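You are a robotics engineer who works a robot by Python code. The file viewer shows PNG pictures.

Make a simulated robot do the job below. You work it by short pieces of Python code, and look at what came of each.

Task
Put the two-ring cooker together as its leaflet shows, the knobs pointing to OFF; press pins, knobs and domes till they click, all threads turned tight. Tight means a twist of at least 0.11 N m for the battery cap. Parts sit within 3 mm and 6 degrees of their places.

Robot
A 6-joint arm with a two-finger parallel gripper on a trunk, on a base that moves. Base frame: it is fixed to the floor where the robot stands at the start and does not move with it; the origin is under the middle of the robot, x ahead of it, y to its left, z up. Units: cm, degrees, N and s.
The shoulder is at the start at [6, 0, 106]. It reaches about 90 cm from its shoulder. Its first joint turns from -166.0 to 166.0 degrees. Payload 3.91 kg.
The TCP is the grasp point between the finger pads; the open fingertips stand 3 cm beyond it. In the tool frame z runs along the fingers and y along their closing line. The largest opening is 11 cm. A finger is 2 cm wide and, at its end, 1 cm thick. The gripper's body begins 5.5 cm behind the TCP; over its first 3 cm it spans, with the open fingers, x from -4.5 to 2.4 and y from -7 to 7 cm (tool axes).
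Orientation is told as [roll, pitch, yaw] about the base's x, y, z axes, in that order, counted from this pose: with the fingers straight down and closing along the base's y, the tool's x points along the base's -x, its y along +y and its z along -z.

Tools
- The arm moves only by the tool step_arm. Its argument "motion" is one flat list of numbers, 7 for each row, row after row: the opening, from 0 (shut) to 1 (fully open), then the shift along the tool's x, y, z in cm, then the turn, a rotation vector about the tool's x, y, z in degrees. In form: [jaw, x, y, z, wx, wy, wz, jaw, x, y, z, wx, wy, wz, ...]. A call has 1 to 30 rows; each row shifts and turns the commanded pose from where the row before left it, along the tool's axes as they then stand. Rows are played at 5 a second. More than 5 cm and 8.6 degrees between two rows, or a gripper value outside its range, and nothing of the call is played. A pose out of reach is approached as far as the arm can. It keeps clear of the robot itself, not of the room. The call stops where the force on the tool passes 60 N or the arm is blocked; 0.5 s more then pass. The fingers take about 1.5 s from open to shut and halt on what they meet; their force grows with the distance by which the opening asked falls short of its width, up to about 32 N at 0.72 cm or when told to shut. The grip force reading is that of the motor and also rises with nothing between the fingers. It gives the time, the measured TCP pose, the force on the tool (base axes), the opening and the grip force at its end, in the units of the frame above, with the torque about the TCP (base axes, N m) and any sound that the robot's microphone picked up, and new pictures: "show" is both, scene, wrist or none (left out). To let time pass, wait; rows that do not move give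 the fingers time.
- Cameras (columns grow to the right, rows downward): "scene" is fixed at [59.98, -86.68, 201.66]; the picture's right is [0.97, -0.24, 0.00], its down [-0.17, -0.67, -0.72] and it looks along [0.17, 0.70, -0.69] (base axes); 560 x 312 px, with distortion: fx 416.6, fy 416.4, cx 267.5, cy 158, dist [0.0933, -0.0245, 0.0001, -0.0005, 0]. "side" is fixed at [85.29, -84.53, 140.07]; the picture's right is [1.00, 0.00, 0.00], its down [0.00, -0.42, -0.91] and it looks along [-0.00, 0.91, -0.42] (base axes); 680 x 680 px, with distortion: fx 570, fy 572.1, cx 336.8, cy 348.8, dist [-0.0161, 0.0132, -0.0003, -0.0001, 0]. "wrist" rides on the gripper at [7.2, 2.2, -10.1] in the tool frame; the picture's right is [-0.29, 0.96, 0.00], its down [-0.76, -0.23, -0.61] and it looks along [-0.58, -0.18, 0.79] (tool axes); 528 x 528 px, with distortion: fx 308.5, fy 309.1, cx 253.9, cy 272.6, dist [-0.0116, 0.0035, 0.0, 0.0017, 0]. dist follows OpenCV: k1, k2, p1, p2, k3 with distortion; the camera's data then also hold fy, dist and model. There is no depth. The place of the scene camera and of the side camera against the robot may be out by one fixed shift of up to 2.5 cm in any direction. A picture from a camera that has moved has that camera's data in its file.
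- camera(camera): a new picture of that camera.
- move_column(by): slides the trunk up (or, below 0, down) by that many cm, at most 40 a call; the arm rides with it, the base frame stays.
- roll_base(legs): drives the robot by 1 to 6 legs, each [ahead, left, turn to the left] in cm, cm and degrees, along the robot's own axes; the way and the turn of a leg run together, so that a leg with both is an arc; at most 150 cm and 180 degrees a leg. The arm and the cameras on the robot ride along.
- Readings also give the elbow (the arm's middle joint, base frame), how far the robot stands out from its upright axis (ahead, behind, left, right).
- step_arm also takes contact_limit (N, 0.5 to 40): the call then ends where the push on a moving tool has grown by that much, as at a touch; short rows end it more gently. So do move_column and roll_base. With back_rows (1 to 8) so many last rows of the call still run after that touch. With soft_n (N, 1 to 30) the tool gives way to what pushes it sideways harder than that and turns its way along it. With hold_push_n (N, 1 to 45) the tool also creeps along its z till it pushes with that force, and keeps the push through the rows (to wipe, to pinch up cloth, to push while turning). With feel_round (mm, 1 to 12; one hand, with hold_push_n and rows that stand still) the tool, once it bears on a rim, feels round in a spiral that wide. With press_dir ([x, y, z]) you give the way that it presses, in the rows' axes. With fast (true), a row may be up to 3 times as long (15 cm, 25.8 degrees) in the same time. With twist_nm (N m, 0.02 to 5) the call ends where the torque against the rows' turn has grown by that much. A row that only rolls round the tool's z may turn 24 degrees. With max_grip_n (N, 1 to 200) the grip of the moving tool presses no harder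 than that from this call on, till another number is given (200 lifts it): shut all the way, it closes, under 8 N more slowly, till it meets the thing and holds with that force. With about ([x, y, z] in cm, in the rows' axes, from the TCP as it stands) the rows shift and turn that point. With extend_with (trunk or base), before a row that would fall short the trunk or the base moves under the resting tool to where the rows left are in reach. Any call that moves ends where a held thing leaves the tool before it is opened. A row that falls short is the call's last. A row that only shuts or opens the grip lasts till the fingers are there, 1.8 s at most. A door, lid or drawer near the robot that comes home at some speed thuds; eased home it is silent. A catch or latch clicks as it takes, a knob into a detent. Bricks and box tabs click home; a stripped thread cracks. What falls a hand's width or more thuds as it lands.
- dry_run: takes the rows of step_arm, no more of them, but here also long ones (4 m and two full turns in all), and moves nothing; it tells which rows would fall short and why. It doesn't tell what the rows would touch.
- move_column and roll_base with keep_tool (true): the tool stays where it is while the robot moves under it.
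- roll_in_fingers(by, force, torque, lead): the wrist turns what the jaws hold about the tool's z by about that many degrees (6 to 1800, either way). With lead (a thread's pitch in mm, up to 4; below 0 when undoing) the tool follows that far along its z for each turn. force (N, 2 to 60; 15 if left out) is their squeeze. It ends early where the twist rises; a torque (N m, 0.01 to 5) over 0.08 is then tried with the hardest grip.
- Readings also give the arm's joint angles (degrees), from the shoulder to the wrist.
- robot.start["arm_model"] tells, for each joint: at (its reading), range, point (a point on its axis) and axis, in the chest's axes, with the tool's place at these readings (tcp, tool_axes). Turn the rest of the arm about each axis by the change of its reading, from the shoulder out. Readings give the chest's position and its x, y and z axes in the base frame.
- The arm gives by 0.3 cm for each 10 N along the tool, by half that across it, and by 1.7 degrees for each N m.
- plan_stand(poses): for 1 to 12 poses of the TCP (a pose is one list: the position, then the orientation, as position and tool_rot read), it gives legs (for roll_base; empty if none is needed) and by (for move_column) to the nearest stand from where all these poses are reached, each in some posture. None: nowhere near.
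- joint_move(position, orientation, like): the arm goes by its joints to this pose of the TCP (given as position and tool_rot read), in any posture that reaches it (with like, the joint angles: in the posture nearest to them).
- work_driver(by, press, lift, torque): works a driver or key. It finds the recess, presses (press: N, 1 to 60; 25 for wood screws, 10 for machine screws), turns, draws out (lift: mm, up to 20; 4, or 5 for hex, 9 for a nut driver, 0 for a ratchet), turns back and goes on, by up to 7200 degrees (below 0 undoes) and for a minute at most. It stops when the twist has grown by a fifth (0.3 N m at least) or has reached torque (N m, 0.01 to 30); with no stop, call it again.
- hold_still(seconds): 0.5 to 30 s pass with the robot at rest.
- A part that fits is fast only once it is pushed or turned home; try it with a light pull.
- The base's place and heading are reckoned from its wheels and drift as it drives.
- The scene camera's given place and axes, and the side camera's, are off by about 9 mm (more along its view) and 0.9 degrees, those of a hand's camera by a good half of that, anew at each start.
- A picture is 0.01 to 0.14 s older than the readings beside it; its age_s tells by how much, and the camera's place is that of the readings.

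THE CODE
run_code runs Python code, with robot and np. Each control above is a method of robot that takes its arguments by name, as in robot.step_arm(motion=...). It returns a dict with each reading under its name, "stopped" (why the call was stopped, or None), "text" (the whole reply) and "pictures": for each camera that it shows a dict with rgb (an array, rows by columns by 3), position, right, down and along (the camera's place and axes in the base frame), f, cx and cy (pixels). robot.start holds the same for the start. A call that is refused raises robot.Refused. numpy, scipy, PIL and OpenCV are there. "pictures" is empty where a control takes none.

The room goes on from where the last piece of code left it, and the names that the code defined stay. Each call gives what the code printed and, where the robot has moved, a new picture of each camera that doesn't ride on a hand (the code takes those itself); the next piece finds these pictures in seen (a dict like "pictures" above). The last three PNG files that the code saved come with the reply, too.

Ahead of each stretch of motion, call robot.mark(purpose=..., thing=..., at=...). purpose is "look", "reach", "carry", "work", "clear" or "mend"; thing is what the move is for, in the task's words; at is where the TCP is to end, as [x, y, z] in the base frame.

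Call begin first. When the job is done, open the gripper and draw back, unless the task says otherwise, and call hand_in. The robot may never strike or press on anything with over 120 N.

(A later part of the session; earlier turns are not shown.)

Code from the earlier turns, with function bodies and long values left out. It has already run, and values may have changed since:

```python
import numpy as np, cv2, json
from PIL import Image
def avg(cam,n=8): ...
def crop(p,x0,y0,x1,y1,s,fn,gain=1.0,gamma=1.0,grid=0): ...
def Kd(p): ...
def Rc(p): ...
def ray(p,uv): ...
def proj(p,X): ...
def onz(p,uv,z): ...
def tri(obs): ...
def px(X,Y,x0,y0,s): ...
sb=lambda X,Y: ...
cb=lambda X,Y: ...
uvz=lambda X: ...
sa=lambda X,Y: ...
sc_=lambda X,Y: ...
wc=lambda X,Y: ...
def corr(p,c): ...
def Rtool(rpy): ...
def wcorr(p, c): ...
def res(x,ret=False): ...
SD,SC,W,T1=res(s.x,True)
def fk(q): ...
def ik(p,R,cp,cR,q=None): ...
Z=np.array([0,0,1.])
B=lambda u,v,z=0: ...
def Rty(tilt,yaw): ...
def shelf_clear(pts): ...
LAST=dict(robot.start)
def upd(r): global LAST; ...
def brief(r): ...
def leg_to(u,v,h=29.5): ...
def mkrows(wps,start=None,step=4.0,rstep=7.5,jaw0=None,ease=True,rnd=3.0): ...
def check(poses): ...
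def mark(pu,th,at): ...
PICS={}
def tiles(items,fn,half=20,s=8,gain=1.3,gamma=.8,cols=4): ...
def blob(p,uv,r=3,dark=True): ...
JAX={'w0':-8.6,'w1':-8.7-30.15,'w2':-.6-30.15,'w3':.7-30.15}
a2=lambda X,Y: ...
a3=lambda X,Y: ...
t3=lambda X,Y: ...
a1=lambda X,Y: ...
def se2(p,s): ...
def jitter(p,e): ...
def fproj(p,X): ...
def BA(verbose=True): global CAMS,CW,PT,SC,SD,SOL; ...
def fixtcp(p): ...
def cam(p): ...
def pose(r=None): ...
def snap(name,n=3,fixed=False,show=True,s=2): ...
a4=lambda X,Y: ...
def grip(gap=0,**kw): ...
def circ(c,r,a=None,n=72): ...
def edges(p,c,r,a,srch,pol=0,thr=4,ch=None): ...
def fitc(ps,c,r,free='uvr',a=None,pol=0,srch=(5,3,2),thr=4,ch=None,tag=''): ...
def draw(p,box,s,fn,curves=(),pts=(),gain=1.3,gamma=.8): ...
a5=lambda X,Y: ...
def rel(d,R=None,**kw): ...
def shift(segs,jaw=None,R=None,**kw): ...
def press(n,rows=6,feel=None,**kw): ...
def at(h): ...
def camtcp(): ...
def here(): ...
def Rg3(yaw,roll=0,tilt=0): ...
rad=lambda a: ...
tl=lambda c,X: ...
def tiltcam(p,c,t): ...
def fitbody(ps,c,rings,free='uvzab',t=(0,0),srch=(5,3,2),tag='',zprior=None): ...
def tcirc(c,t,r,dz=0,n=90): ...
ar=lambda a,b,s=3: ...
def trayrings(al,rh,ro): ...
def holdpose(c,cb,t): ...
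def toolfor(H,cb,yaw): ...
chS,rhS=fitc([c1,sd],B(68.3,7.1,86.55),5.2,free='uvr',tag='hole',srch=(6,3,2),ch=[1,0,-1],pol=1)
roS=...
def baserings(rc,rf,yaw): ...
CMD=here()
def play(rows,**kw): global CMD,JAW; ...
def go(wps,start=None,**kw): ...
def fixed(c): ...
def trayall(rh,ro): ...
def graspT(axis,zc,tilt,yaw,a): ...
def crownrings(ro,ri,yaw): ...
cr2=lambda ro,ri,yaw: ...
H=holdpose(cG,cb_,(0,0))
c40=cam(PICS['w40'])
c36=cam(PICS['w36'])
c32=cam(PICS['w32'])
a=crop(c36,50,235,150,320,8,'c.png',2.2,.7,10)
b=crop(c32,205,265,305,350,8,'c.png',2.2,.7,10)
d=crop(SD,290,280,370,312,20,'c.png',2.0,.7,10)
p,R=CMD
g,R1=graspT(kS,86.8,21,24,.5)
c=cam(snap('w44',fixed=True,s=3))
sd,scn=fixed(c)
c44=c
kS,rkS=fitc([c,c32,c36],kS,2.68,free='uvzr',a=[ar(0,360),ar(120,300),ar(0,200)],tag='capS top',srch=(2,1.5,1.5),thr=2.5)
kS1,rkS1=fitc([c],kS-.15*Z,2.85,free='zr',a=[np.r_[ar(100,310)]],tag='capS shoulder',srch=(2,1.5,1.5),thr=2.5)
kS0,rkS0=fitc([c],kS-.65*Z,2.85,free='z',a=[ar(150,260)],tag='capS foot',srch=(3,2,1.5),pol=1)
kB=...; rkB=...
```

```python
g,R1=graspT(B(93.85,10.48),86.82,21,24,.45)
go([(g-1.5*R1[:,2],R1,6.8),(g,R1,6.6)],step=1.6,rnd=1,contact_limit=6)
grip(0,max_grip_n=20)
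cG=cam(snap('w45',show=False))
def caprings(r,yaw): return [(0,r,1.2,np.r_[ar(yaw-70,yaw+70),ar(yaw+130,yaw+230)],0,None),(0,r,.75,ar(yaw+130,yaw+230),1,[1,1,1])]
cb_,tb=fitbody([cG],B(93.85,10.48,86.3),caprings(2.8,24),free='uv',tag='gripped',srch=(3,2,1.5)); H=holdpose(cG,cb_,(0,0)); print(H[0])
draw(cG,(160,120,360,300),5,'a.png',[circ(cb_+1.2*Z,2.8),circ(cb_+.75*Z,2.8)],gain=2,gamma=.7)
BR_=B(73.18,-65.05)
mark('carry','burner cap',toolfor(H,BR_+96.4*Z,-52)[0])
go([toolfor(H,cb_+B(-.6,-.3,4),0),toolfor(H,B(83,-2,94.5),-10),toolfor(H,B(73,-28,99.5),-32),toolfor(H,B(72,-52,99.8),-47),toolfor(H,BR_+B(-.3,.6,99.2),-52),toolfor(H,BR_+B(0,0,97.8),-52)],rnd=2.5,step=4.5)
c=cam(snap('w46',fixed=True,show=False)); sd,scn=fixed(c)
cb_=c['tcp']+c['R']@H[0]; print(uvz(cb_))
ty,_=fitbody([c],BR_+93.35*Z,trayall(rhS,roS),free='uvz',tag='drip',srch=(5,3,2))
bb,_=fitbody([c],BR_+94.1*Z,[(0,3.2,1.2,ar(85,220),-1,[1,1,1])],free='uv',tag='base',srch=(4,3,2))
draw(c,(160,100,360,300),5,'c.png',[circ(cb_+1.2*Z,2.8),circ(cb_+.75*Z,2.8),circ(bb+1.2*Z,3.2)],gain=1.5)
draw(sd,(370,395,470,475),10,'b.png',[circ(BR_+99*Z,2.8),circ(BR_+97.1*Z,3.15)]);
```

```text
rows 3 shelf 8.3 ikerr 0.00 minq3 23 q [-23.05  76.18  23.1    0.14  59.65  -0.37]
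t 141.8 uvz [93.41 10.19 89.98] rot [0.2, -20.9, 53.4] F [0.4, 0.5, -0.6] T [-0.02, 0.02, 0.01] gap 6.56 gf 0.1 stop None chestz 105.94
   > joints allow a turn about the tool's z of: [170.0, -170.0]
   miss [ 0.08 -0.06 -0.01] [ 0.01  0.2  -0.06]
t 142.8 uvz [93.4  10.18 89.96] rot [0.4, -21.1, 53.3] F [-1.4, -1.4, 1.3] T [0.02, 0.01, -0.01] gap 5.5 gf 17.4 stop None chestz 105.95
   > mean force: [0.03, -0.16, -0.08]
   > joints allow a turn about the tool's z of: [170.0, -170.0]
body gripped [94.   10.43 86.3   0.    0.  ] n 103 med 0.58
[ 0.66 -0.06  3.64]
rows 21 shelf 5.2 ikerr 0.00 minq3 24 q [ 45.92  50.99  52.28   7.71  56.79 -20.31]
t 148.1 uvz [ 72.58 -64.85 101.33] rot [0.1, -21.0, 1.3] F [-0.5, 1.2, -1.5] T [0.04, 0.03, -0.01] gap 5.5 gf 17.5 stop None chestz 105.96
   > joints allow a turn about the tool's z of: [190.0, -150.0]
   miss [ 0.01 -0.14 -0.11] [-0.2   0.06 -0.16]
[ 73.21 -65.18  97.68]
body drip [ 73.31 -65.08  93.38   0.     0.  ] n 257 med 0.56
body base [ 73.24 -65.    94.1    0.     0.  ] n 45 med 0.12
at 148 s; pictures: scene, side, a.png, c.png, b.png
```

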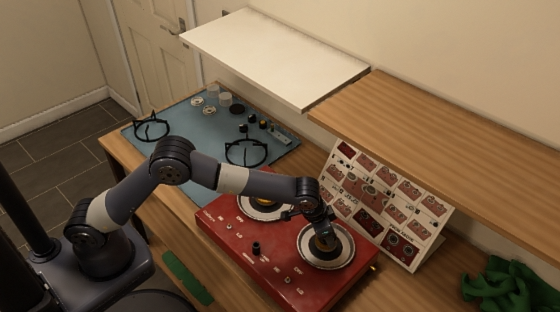

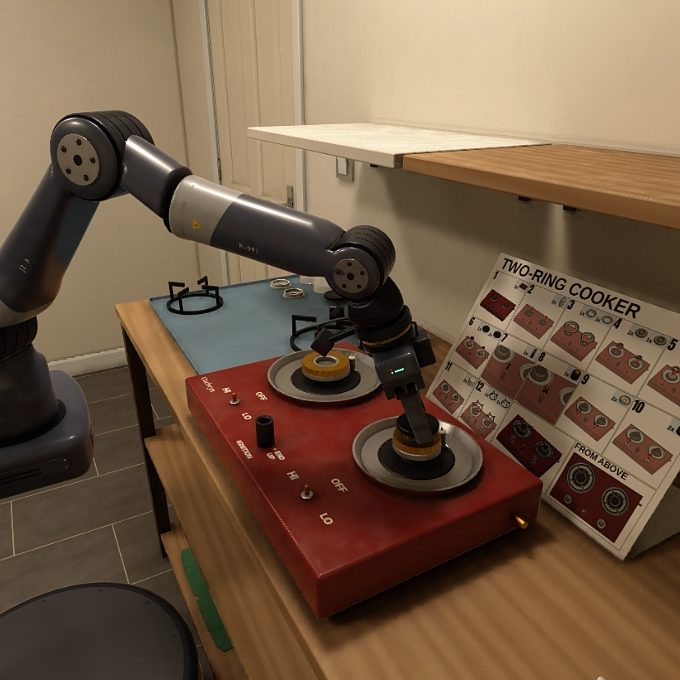

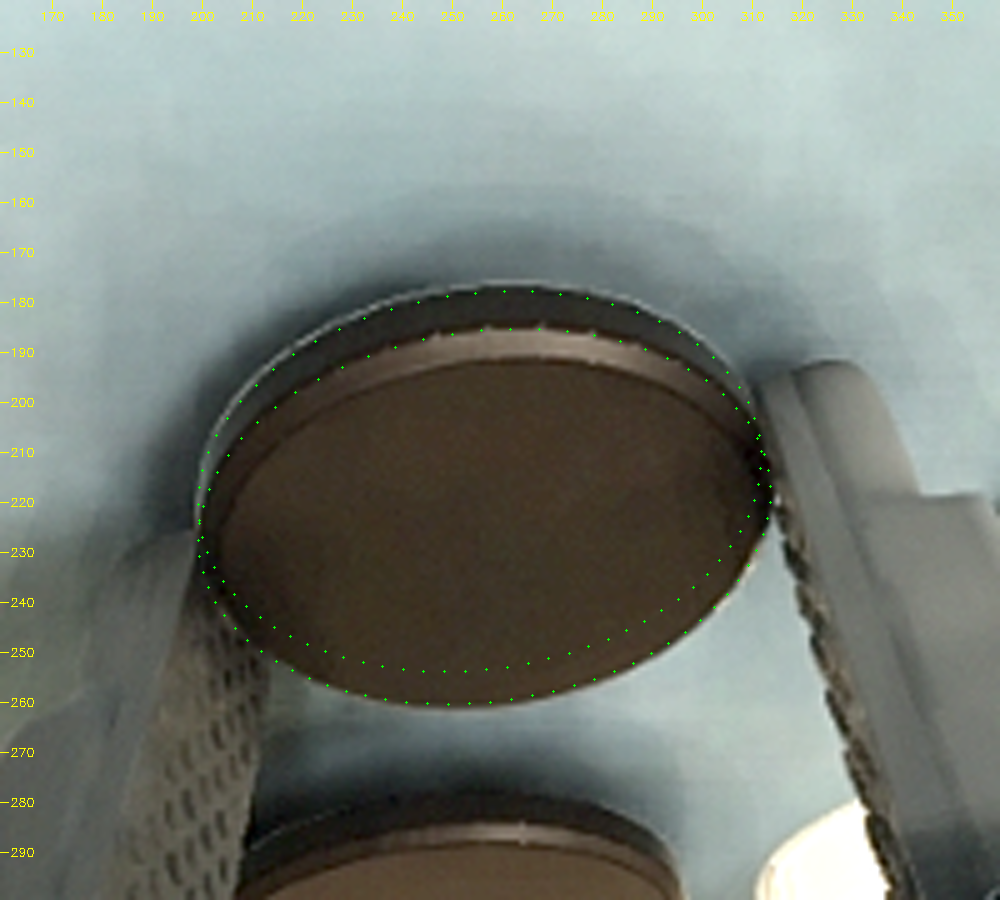

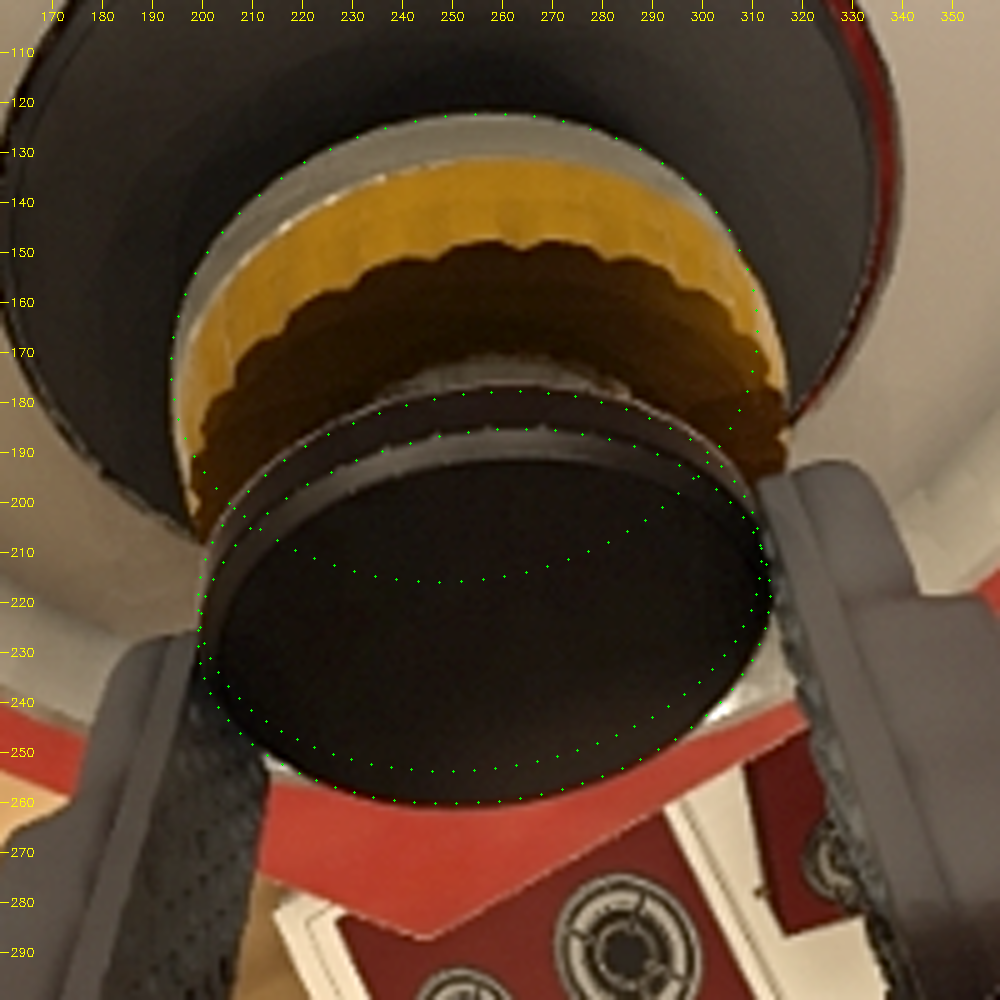

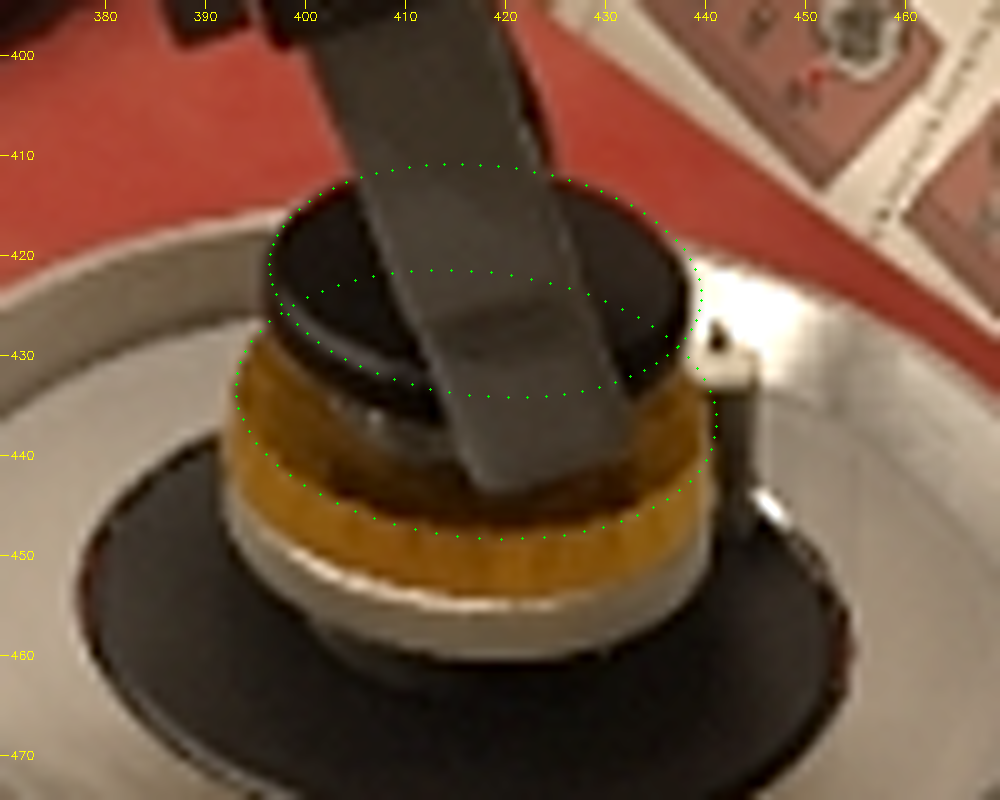

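```python
r=shift([(B(.06,.12,-.15),1),(B(0,0,-1.5),5)],contact_limit=3); print('bottom',at(H[0]))
c=cam(snap('w47',fixed=True,show=False)); sd,scn=fixed(c)
crop(c,160,100,360,300,4,'a.png',1.5,.8,10); crop(sd,370,395,470,475,10,'b.png',1.3,.8,10);
```

```text
t 149.7 uvz [ 72.6  -64.7  100.54] rot [0.0, -21.1, 1.3] F [0.9, -0.8, -0.9] T [-0.03, -0.04, 0.03] gap 5.5 gf 17.5 stop stopped in row 6: the force on the tool changed by as much as was asked; the commanded pose now lies on the row's line, as far along as the tool got chestz 105.96
   > joints allow a turn about the tool's z of: [190.0, -150.0]
   > stopped in row 6: the force on the tool changed by as much as was asked; the commanded pose now lies on the row's line, as far along as the tool got
bottom [ 73.16 -65.05  96.8 ]
at 150 s; pictures: scene, side, a.png, b.png
```

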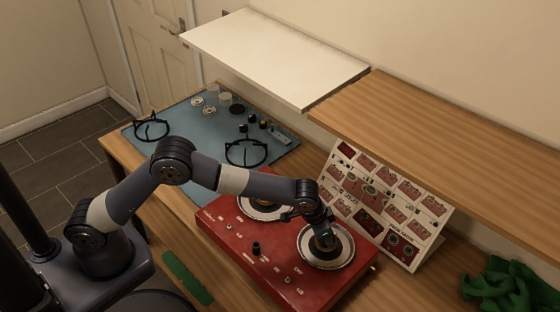

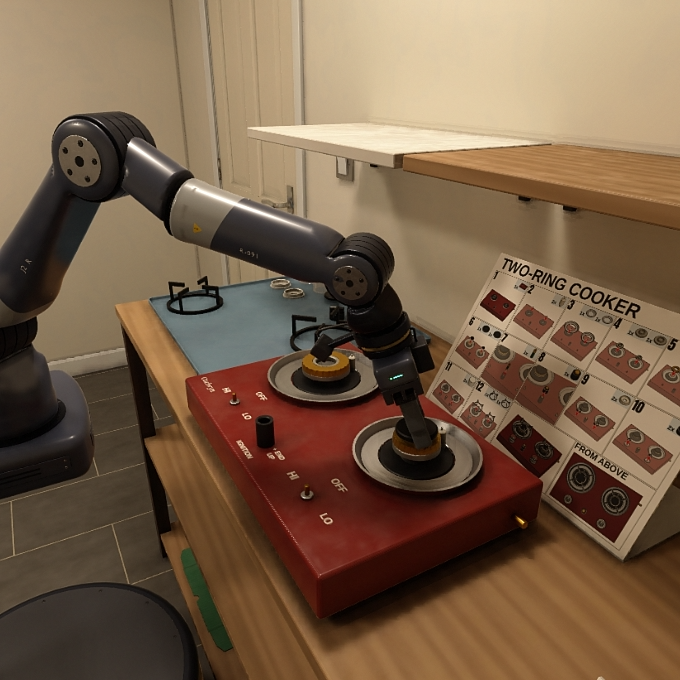

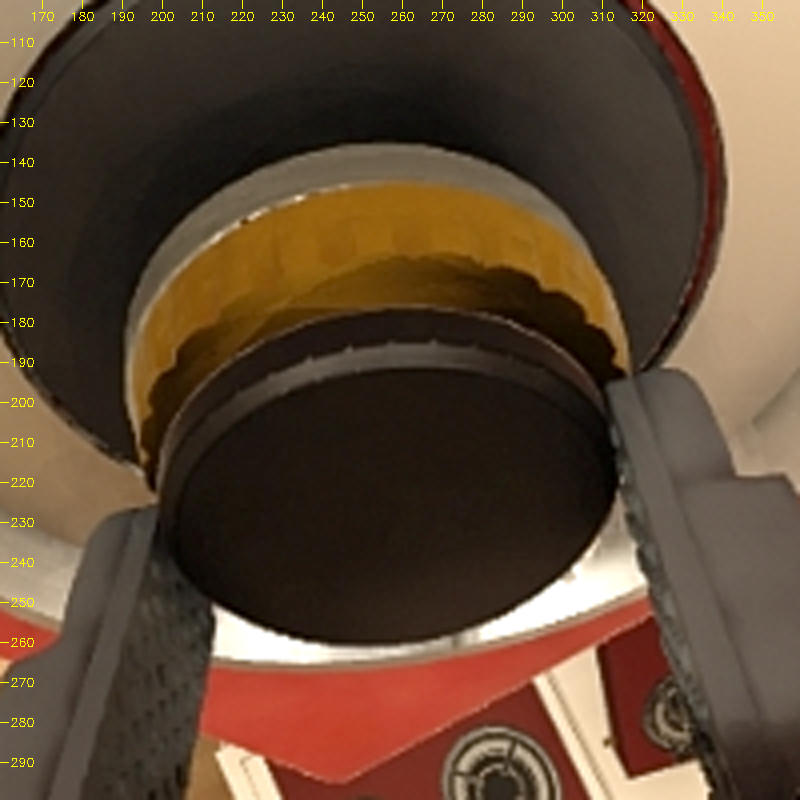

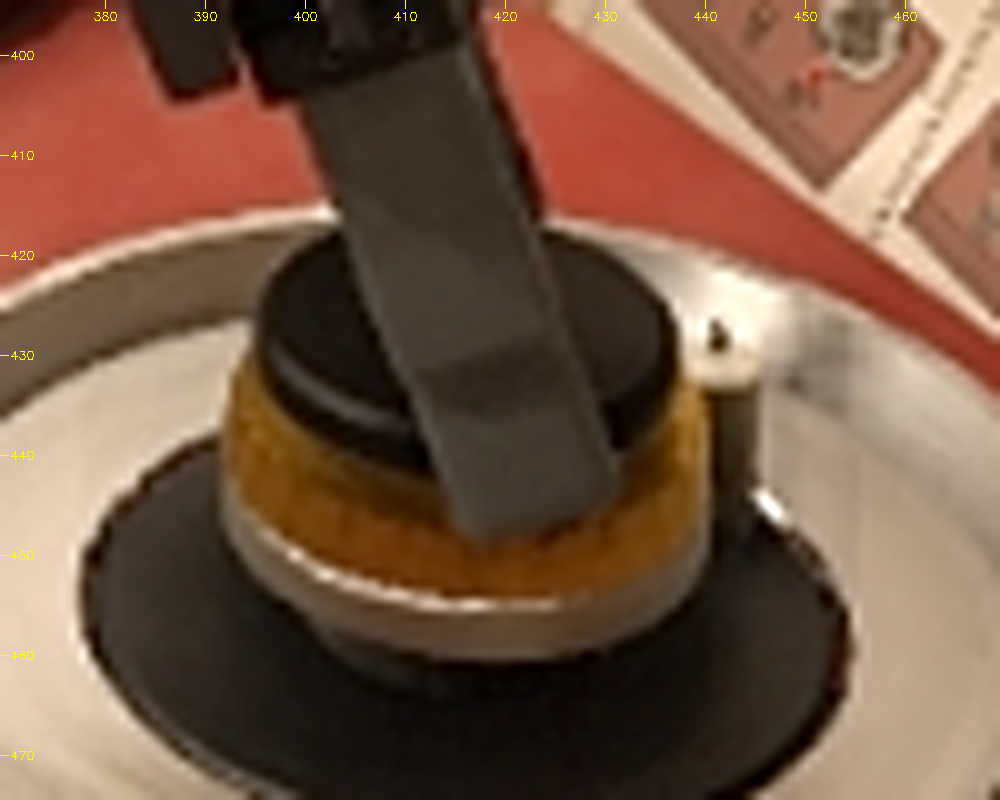

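```python
p,R=CMD; mark('clear','burner cap',p+2.5*Z); grip(6.9)
g,R1=graspT(B(102.9,11.1),86.82,31,14,.4)
mark('reach','burner cap',g)
go([(p+2.3*Z+B(-.4,.3),R,6.9),(B(74,-42,103),Rg3(-16,0,26),7.6),(B(84,-15,100),Rg3(6,0,30),8.4),(B(93,-3.5,96.8),R1,8.6)],rnd=2.5,step=4.4)
c=cam(snap('w48',fixed=True,s=3)); sd,scn=fixed(c); c48=c
draw(sd,(370,395,470,475),10,'b.png',[circ(BR_+97.6*Z,2.8)]);
```

```text
t 150.3 uvz [ 72.51 -64.61 100.44] rot [0.1, -21.1, 1.2] F [-0.1, -0.5, 0.3] T [0.01, -0.02, -0.01] gap 6.87 gf 0.0 stop None chestz 105.96
   > mean force: [0.16, -0.36, -0.42]
   > joints allow a turn about the tool's z of: [190.0, -150.0]
rows 17 shelf 5.0 ikerr 0.00 minq3 53 q [-12.87  56.83  52.64   0.32  39.53  -0.71]
t 154.2 uvz [92.79 -3.23 97.19] rot [-0.5, -31.0, 43.8] F [0.8, 0.6, -0.3] T [0.0, -0.02, 0.01] gap 8.58 gf 0.1 stop None chestz 106.05
   > joints allow a turn about the tool's z of: [170.0, -170.0]
   miss [-0.13  0.34  0.31] [-0.29 -0.31  0.07]
at 154 s; pictures: scene, side, w.png, b.png
```

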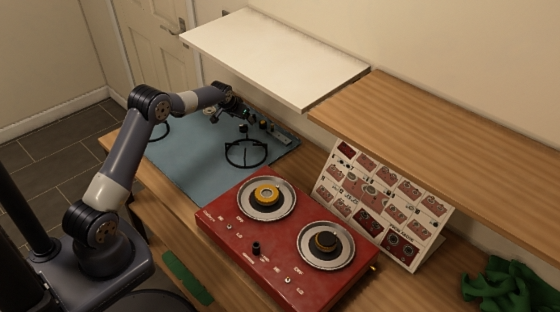

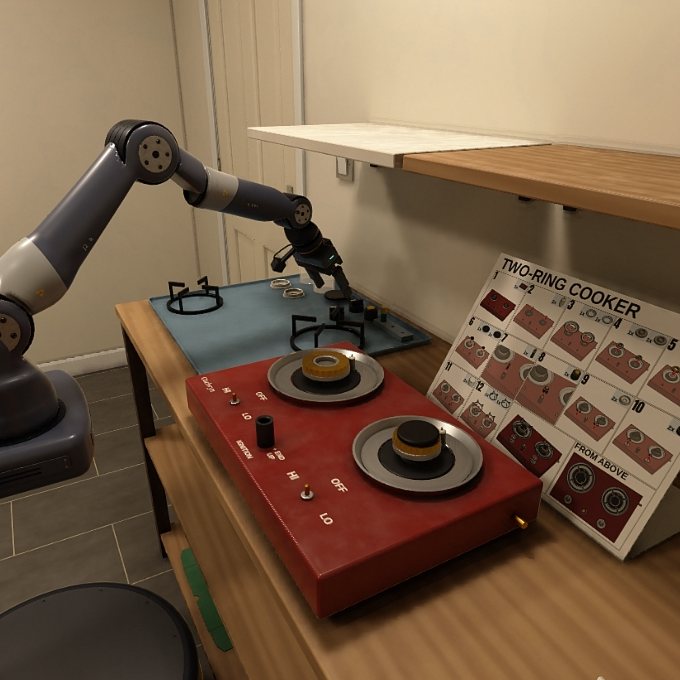

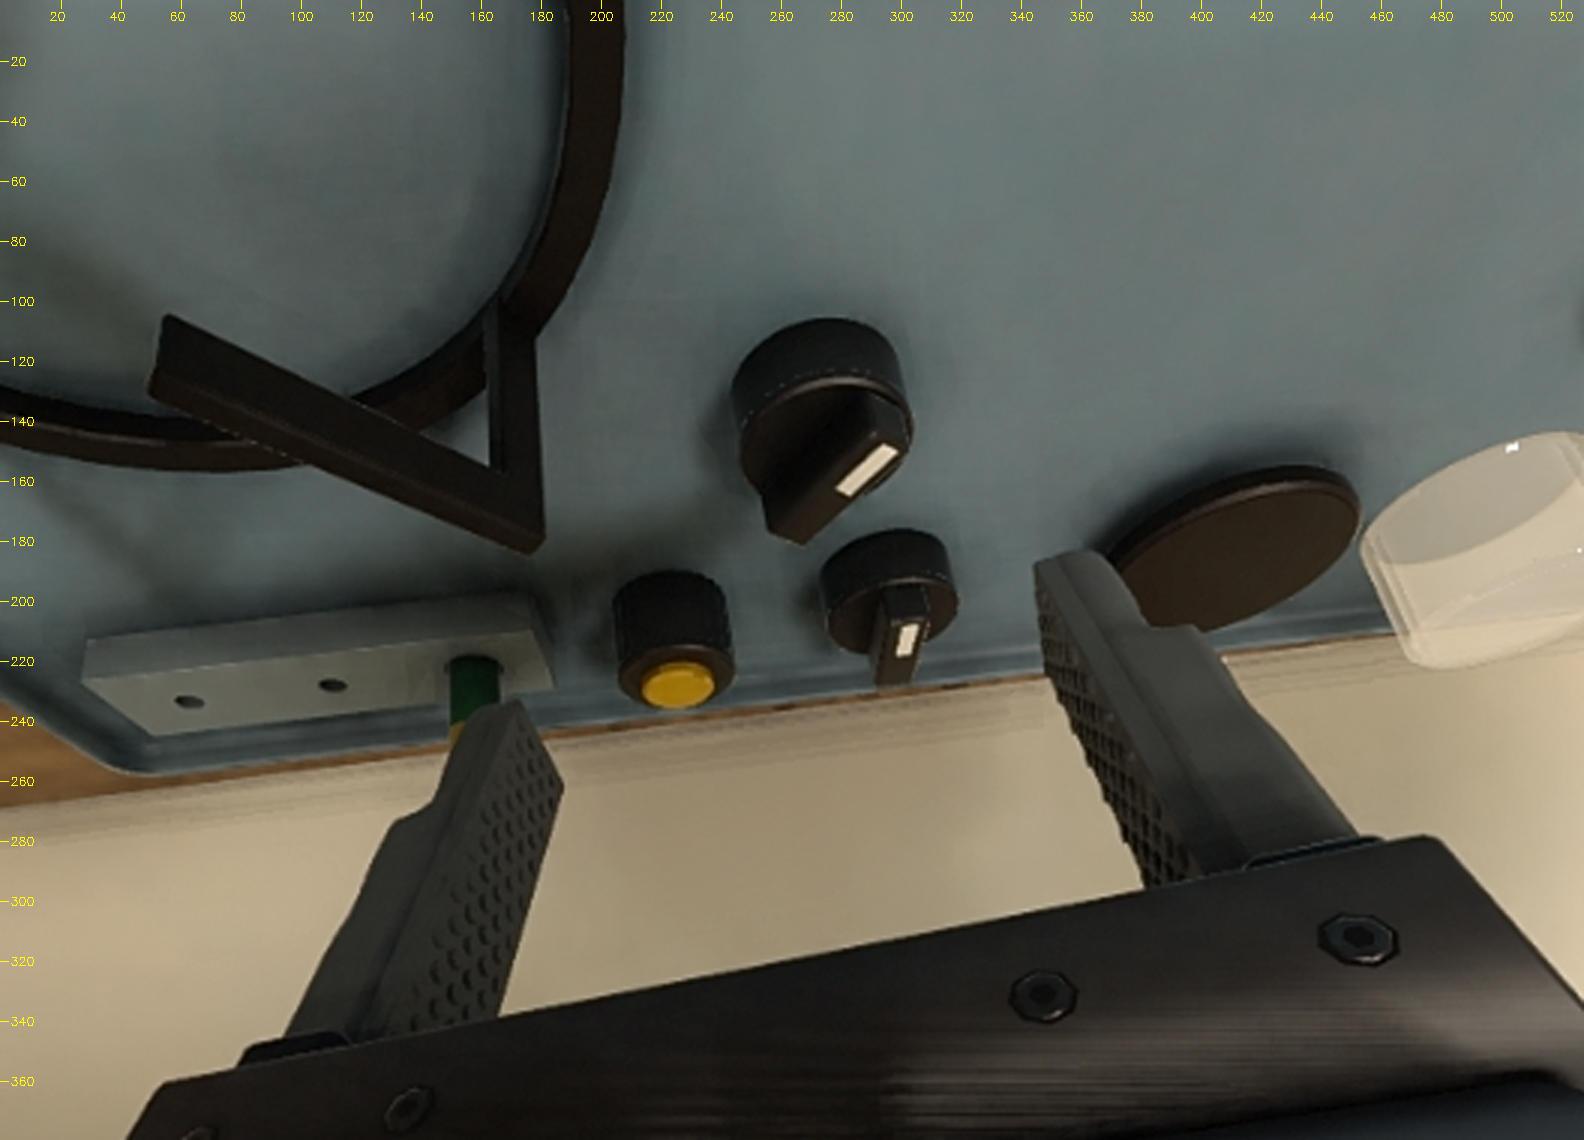

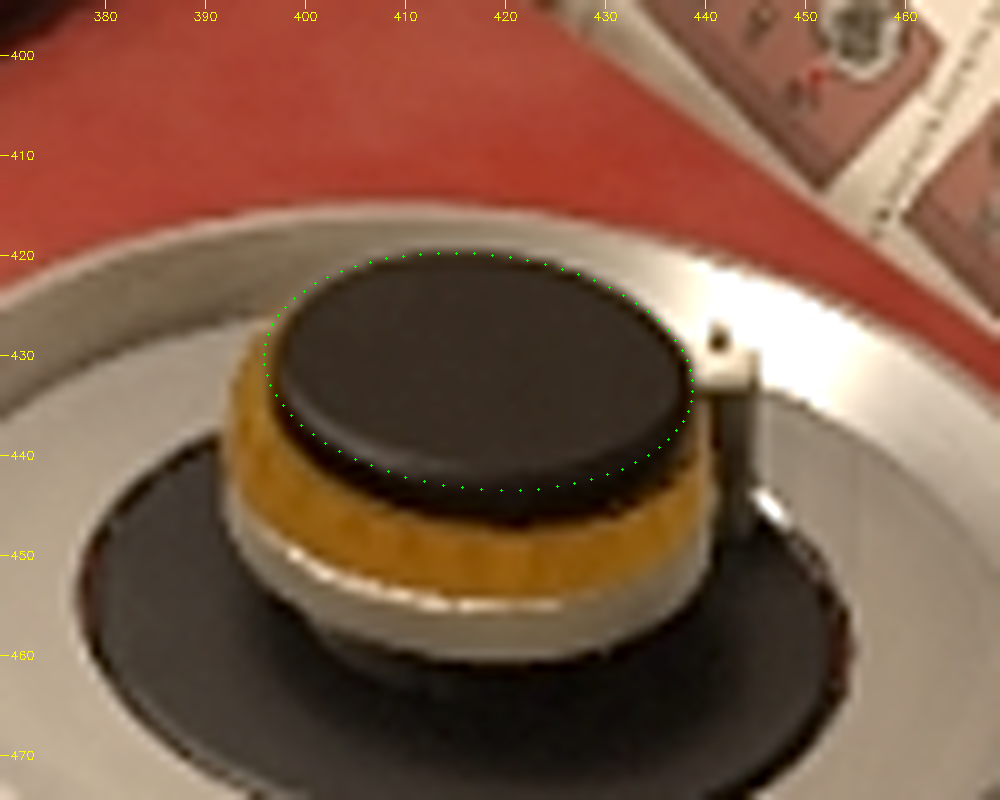

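```python
x,y,h=LAST['robot x, y, heading']; print(uvz(np.array([x,y,0])),h, uvz(np.array(LAST['chest position'])))
r=upd(robot.roll_base(legs=[[1.0,12.0,0]],contact_limit=10)); brief(r)
x,y,h=LAST['robot x, y, heading']; print(uvz(np.array([x,y,0])),h, uvz(np.array(LAST['chest position'])))
ST=2
c=cam(snap('w49',fixed=True,s=3)); c49=c; CMD=here()
```

```text
[ 18.76 -20.22   0.  ] 30.1 [ 18.98 -19.83 106.05]
t 157.3 uvz [93.56  8.98 96.97] rot [-0.4, -31.1, 43.9] F [0.2, 0.3, 0.7] T [-0.01, -0.01, -0.03] gap 8.58 gf 0.0 stop None chestz 105.99
[19.63 -7.74  0.  ] 30.1 [ 19.83  -7.74 105.99]
at 157 s; pictures: scene, side, w.png
```

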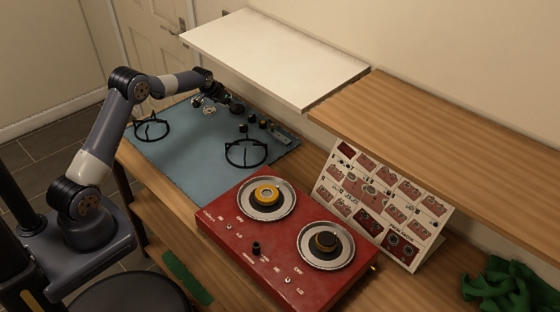

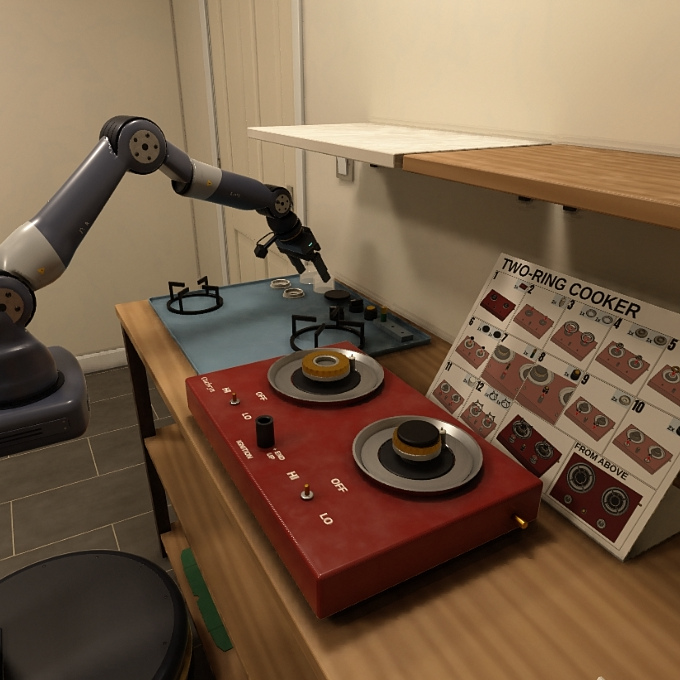

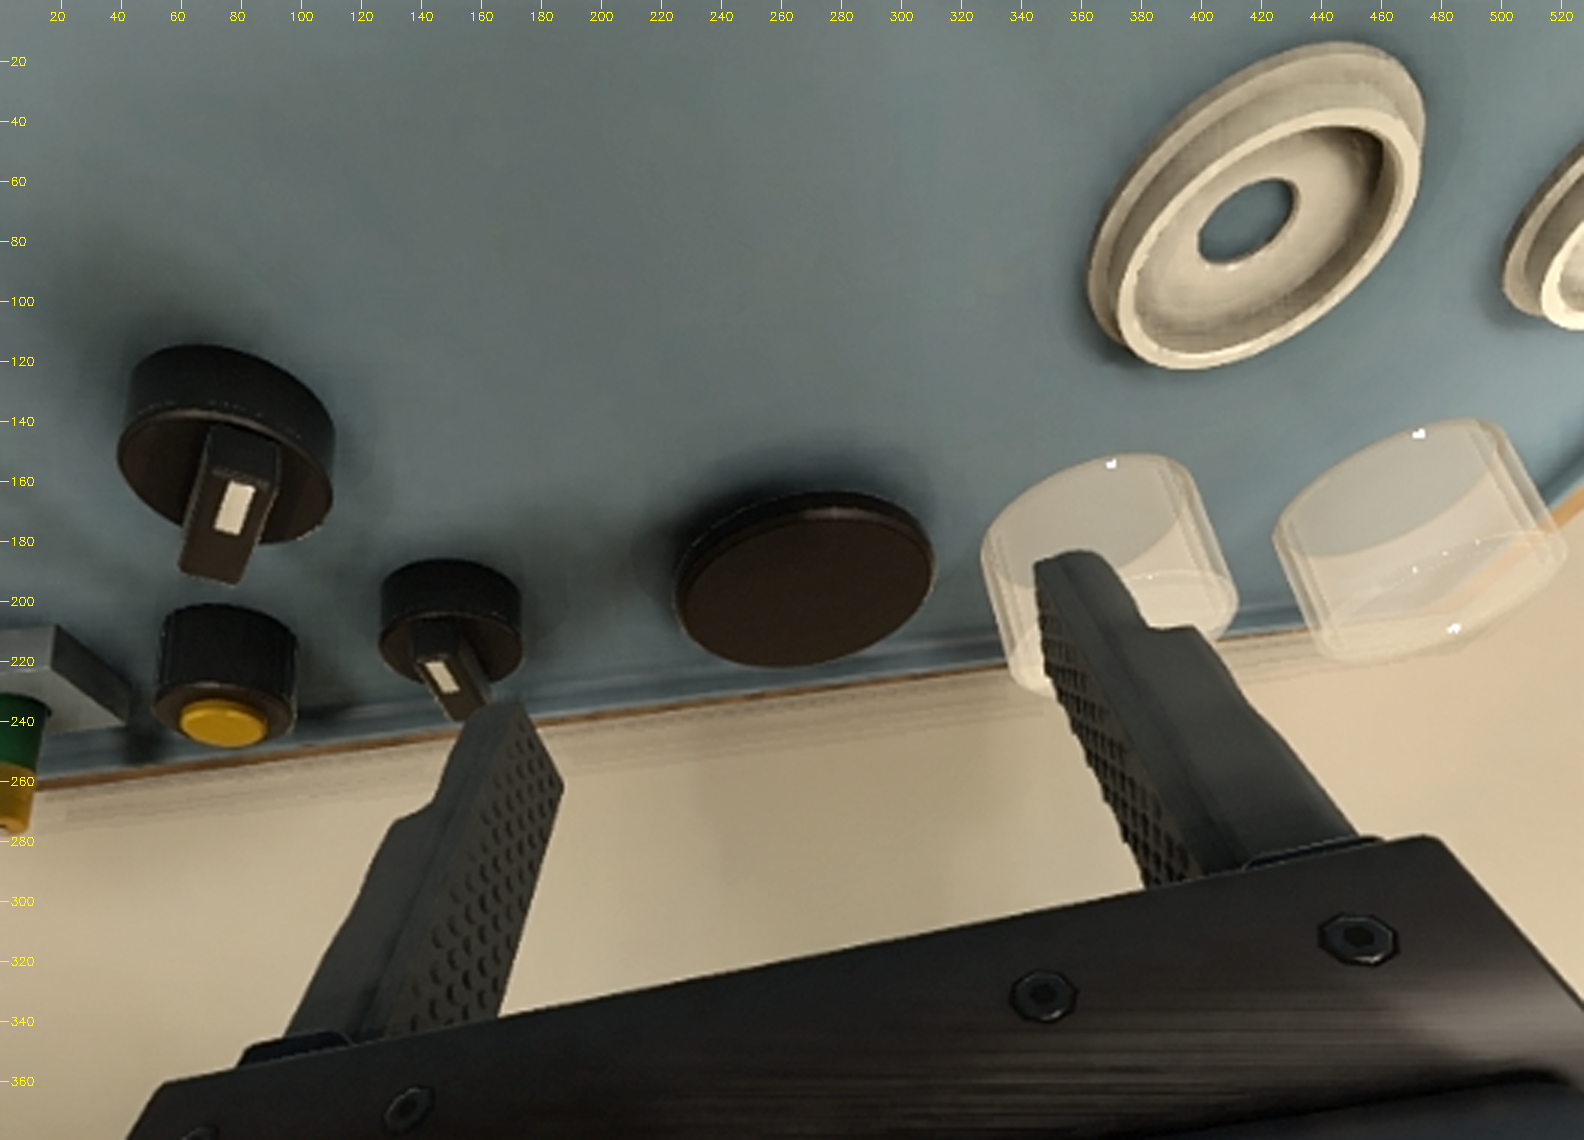

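```python
def cblob(p,uv,r=14,kind='white'):
    im=p['rgb'].astype(float); x,y=np.round(uv).astype(int); ys,xs=np.mgrid[max(y-r,0):y+r+1,max(x-r,0):x+r+1]; a=im[ys,xs]
    s=a.mean(2) if kind=='white' else a[...,0]-a[...,2]
    from scipy.ndimage import label
    c0=np.median(s[np.hypot(xs-uv[0],ys-uv[1])<1.6]); m=s>.55*c0; L,n=label(m); m=L==L[np.unravel_index(np.argmin(np.hypot(xs-uv[0],ys-uv[1])),L.shape)]
    return np.array([xs[m].mean(),ys[m].mean()]),np.c_[xs[m],ys[m]]
MK={'k1':{'w2':(1411,390),'w32':(328,997),'w44':(153,718),'w48':(867,470),'w49':(235,507)},'k2':{'w2':(1394,522),'w44':(346,891),'w48':(907,639),'w49':(440,677)},'bc':{'w2':(1202,586),'w44':(85,916),'w48':(677,685),'w49':(223,723)}}
KP={}
for k,d in MK.items():
    o={n:cblob(PICS[n],t3(*q),22,'white' if k!='bc' else 'y')[0] for n,q in d.items()}
    X,r_=tri([(cam(PICS[n]),uv) for n,uv in o.items() if n!='w49']); KP[k]=X
    print(k,uvz(X),np.array(r_).ravel(),'w49 ->',uvz(onz(c49,o['w49'],X[2])-X))
    if k!='bc':
        for n,q in d.items():
            pts=onz(cam(PICS[n]),cblob(PICS[n],t3(*q),22)[1].astype(float),X[2]); pts=np.array([uvz(a) for a in pts])[:,:2]; w_,v_=np.linalg.eigh(np.cov(pts.T)); print('   ',n,np.degrees(np.arctan2(v_[1,1],v_[0,1]))%180,np.sqrt(12*w_))
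for n,cc in(('w44',c44),('w48',c48),('w49',c49)): fitc([cc],B(102.95,11.15,87.52),3.6,free='uv',a=[ar(-60,90)],tag='capB '+n,srch=(4,2,1.5),pol=1)
a=blob(c['side'],(281,202),3); X=c['tcp']-20.5*c['R'][:,2]; an=np.radians(-JAX['w49']); X=X+3.71*np.array([np.sin(an),-np.cos(an),0]); print(a,fproj(SD,X))
a=blob(c48['side'],(303,212),3); X=c48['tcp']-20.5*c48['R'][:,2]; an=np.radians(-JAX['w48']); X=X+3.71*np.array([np.sin(an),-np.cos(an),0]); print(a,fproj(SD,X))
```

```text
k1 [95.42 -0.29 89.28] [ 0.93 -0.19  1.07  0.37 -0.88  0.16 -1.7  -0.46] w49 -> [ 0.1  -0.05  0.  ]
    w2 141.93481956963987 [0.48 1.44]
    w32 140.8190774548766 [0.45 1.45]
    w44 141.32051838252815 [0.41 1.45]
    w48 142.4509383468064 [0.43 1.4 ]
    w49 142.05826995212968 [0.42 1.48]
k2 [102.16   1.52  89.25] [ 0.77 -0.04  0.53  0.3  -1.25 -0.35] w49 -> [ 0.19 -0.11  0.  ]
    w2 1.137783523782275 [0.41 1.59]
    w44 178.37466401091376 [0.43 1.41]
    w48 178.42383720366706 [0.42 1.52]
    w49 179.8558236249205 [0.43 1.46]
bc [103.53  -4.77  89.09] [ 0.74  0.26  0.73 -0.39 -1.27 -0.14] w49 -> [ 0.12 -0.2   0.  ]
fit capB w44 [103.16  11.19  87.52   3.6 ] n 50 med 0.25
fit capB w48 [103.38  11.52  87.52   3.6 ] n 25 med 0.09
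fit capB w49 [103.32  11.2   87.52   3.6 ] n 50 med 0.22
[281.59 203.22] [[281.44 202.69]]
[302.16 213.5 ] [[301.78 213.55]]
at 157 s; pictures: none, as the robot has not moved
```

```python
d1,rd1=fitc([c49,c44,c40,c48],B(103.2,19.6,86.3),3.1,free='uvr',a=[ar(120,270),ar(190,290),ar(130,290),ar(140,280)],tag='dome1 foot',srch=(8,4,2),pol=-1)
d2,rd2=fitc([c49,c44],B(103.2,27,86.3),3.1,free='uvr',a=[ar(140,290),ar(150,230)],tag='dome2 foot',srch=(8,4,2),pol=-1)
draw(c49,(310,120,528,250),7,'a.png',[circ(d1,rd1),circ(d2,rd2),circ(d1+3.9*Z,rd1),circ(d2+3.9*Z,rd2)],gain=1.0)
def fingerpts(g,R,gap):
    pts=[]
    for sy in(-1,1):
        for z_,t_ in [(3,1),(2,1),(1.01,1),(1,1.6),(0,1.65),(-1,1.7),(-2,1.9),(-3,2.1)]:
            for x_ in(-1,0,1): pts+=[(x_,sy*(gap/2+.09+t_),z_),(x_,sy*(gap/2+.09),z_)]
    return np.array(pts)@R.T+g
def clear(g,R,gap,cyl):
    P_=fingerpts(g,R,gap); out=[]
    for c_,r_,top in cyl:
        out.append(round(float(np.hypot(np.maximum(np.linalg.norm((P_-c_)[:,:2],axis=1)-r_,0),np.maximum(P_[:,2]-top,0)).min()),2))
    return out,round(float(max(uvz(q)[0] for q in P_ if q[2]<87.6)),2) if P_[:,2].min()<87.6 else None
for yaw in(14,24,32,38):
    g,R1=graspT(B(103.2,11.2),86.85,32,yaw,.4); print(yaw,clear(g,R1,8.1,[(d1,rd1,90.3),(B(103,1.5),2.1,89.3)]),check([(g,R1)]))
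print('back wall',uvz(onz(c49,t3(700,665),87.2)),uvz(onz(c49,t3(700,680),87.2)),uvz(onz(c49,t3(400,705),87.2)))
```

```text
fit dome1 foot [103.32  19.55  86.3    3.02] n 175 med 0.4
fit dome2 foot [103.19  28.42  86.3    2.75] n 77 med 0.53
14 ([0.0, 1.51], 104.85) (np.float64(10.537106467351412), np.float64(1.933395080150952e-14), np.float64(21.469227512337717), array([-12.94,  78.56,  21.47,   0.23,  47.91,  -0.42]))
24 ([0.28, 1.54], 105.67) (np.float64(10.6029071358371), np.float64(3.268148383755944e-14), np.float64(20.061602736244403), array([-11.18,  79.24,  20.06,   8.39,  49.52, -15.75]))
32 ([0.74, 1.74], 106.27) (np.float64(10.929221503833302), np.float64(3.206601972689913e-14), np.float64(16.814869526967673), array([ -9.82,  80.8 ,  16.81,  14.04,  52.98, -26.97]))
38 ([1.17, 2.07], 106.69) (np.float64(11.411394006577915), np.float64(4.1041775457979333e-10), np.float64(12.73710823198742), array([ -8.87,  82.77,  12.74,  17.51,  56.9 , -34.39]))
back wall [106.72   8.07  87.2 ] [107.64   8.01  87.2 ] [106.95  -1.37  87.2 ]
at 157 s; pictures: a.png
```

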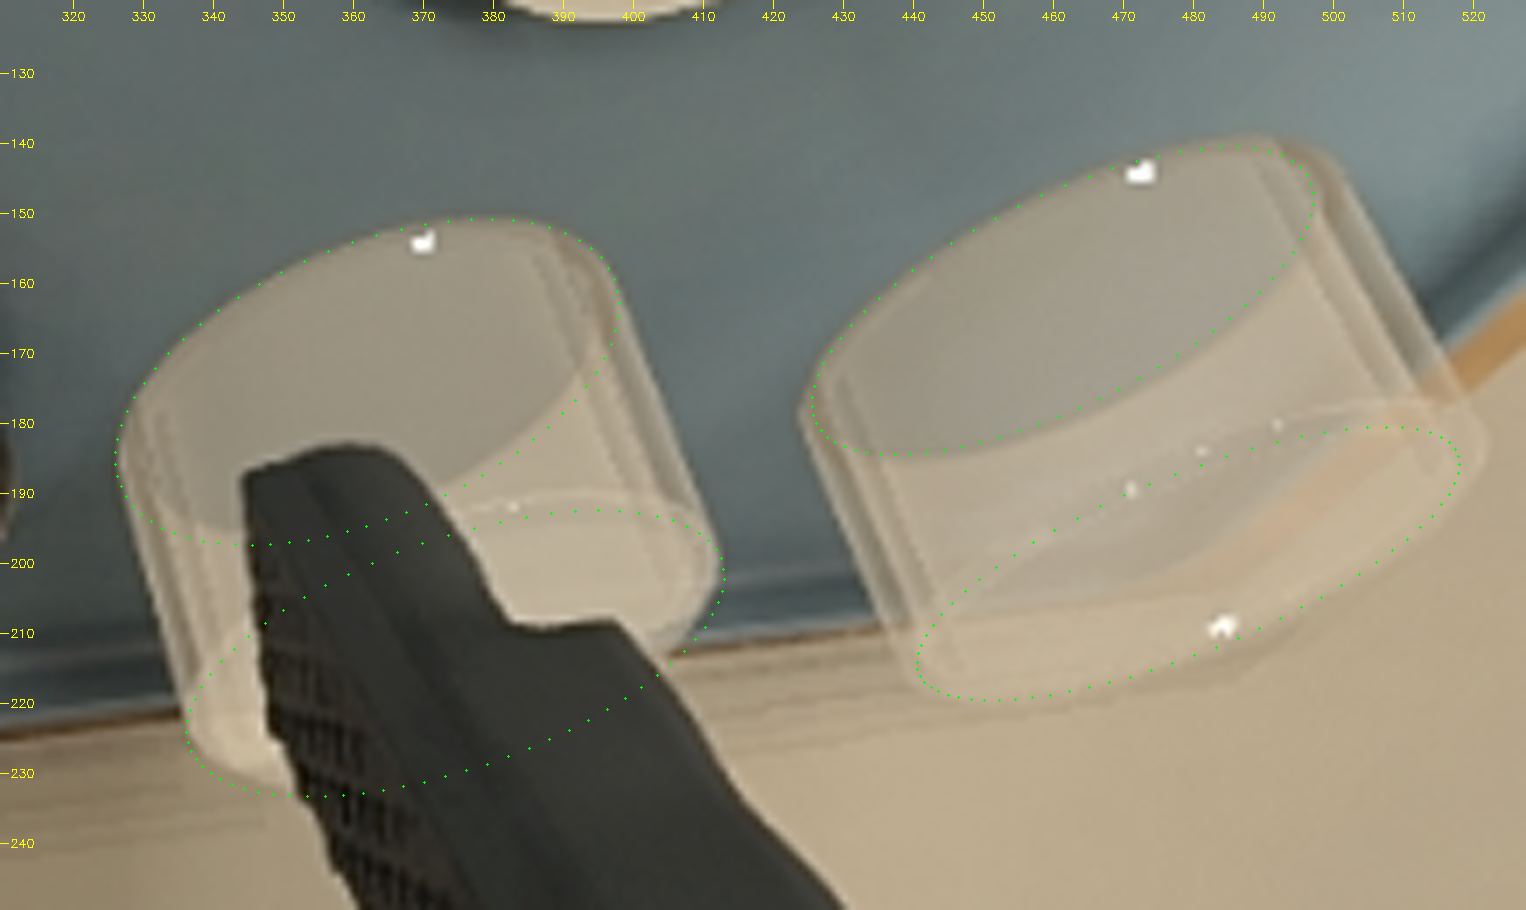

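```python
g,R1=graspT(B(103.2,11.2),86.85,33,31,.35)
go([(g-4.5*R1[:,2],R1,8.2),(g-1.8*R1[:,2],R1,8.1)],step=3.0,rnd=1.5)
c=cam(snap('w50',show=False))
cb_,tb=fitbody([c],B(103.2,11.2,86.3),caprings(3.6,31),free='uv',tag='capB',srch=(4,3,2))
fitbody([c],cb_,caprings(3.6,31),free='uvz',tag='capB',srch=(2,1.5))
draw(c,(140,120,400,300),5,'a.png',[circ(cb_+1.2*Z,3.6),circ(cb_+.75*Z,3.6)],gain=1.6,gamma=.7);
```

```text
rows 5 shelf 4.8 ikerr 0.00 minq3 25 q [ -9.61  75.98  24.53  14.73  49.1  -27.3 ]
t 159.9 uvz [101.45   9.83  91.35] rot [0.0, -33.0, 60.3] F [0.6, 0.2, 0.7] T [0.02, -0.04, -0.02] gap 8.09 gf 0.0 stop None chestz 105.99
   > joints allow a turn about the tool's z of: [200.0, -140.0]
   miss [ 0.15 -0.2  -0.12] [-0.11  0.03 -0.13]
body capB [102.96  11.24  86.3    0.     0.  ] n 98 med 0.45
body capB [102.87  11.21  86.37   0.     0.  ] n 98 med 0.34
at 160 s; pictures: scene, side, a.png
```

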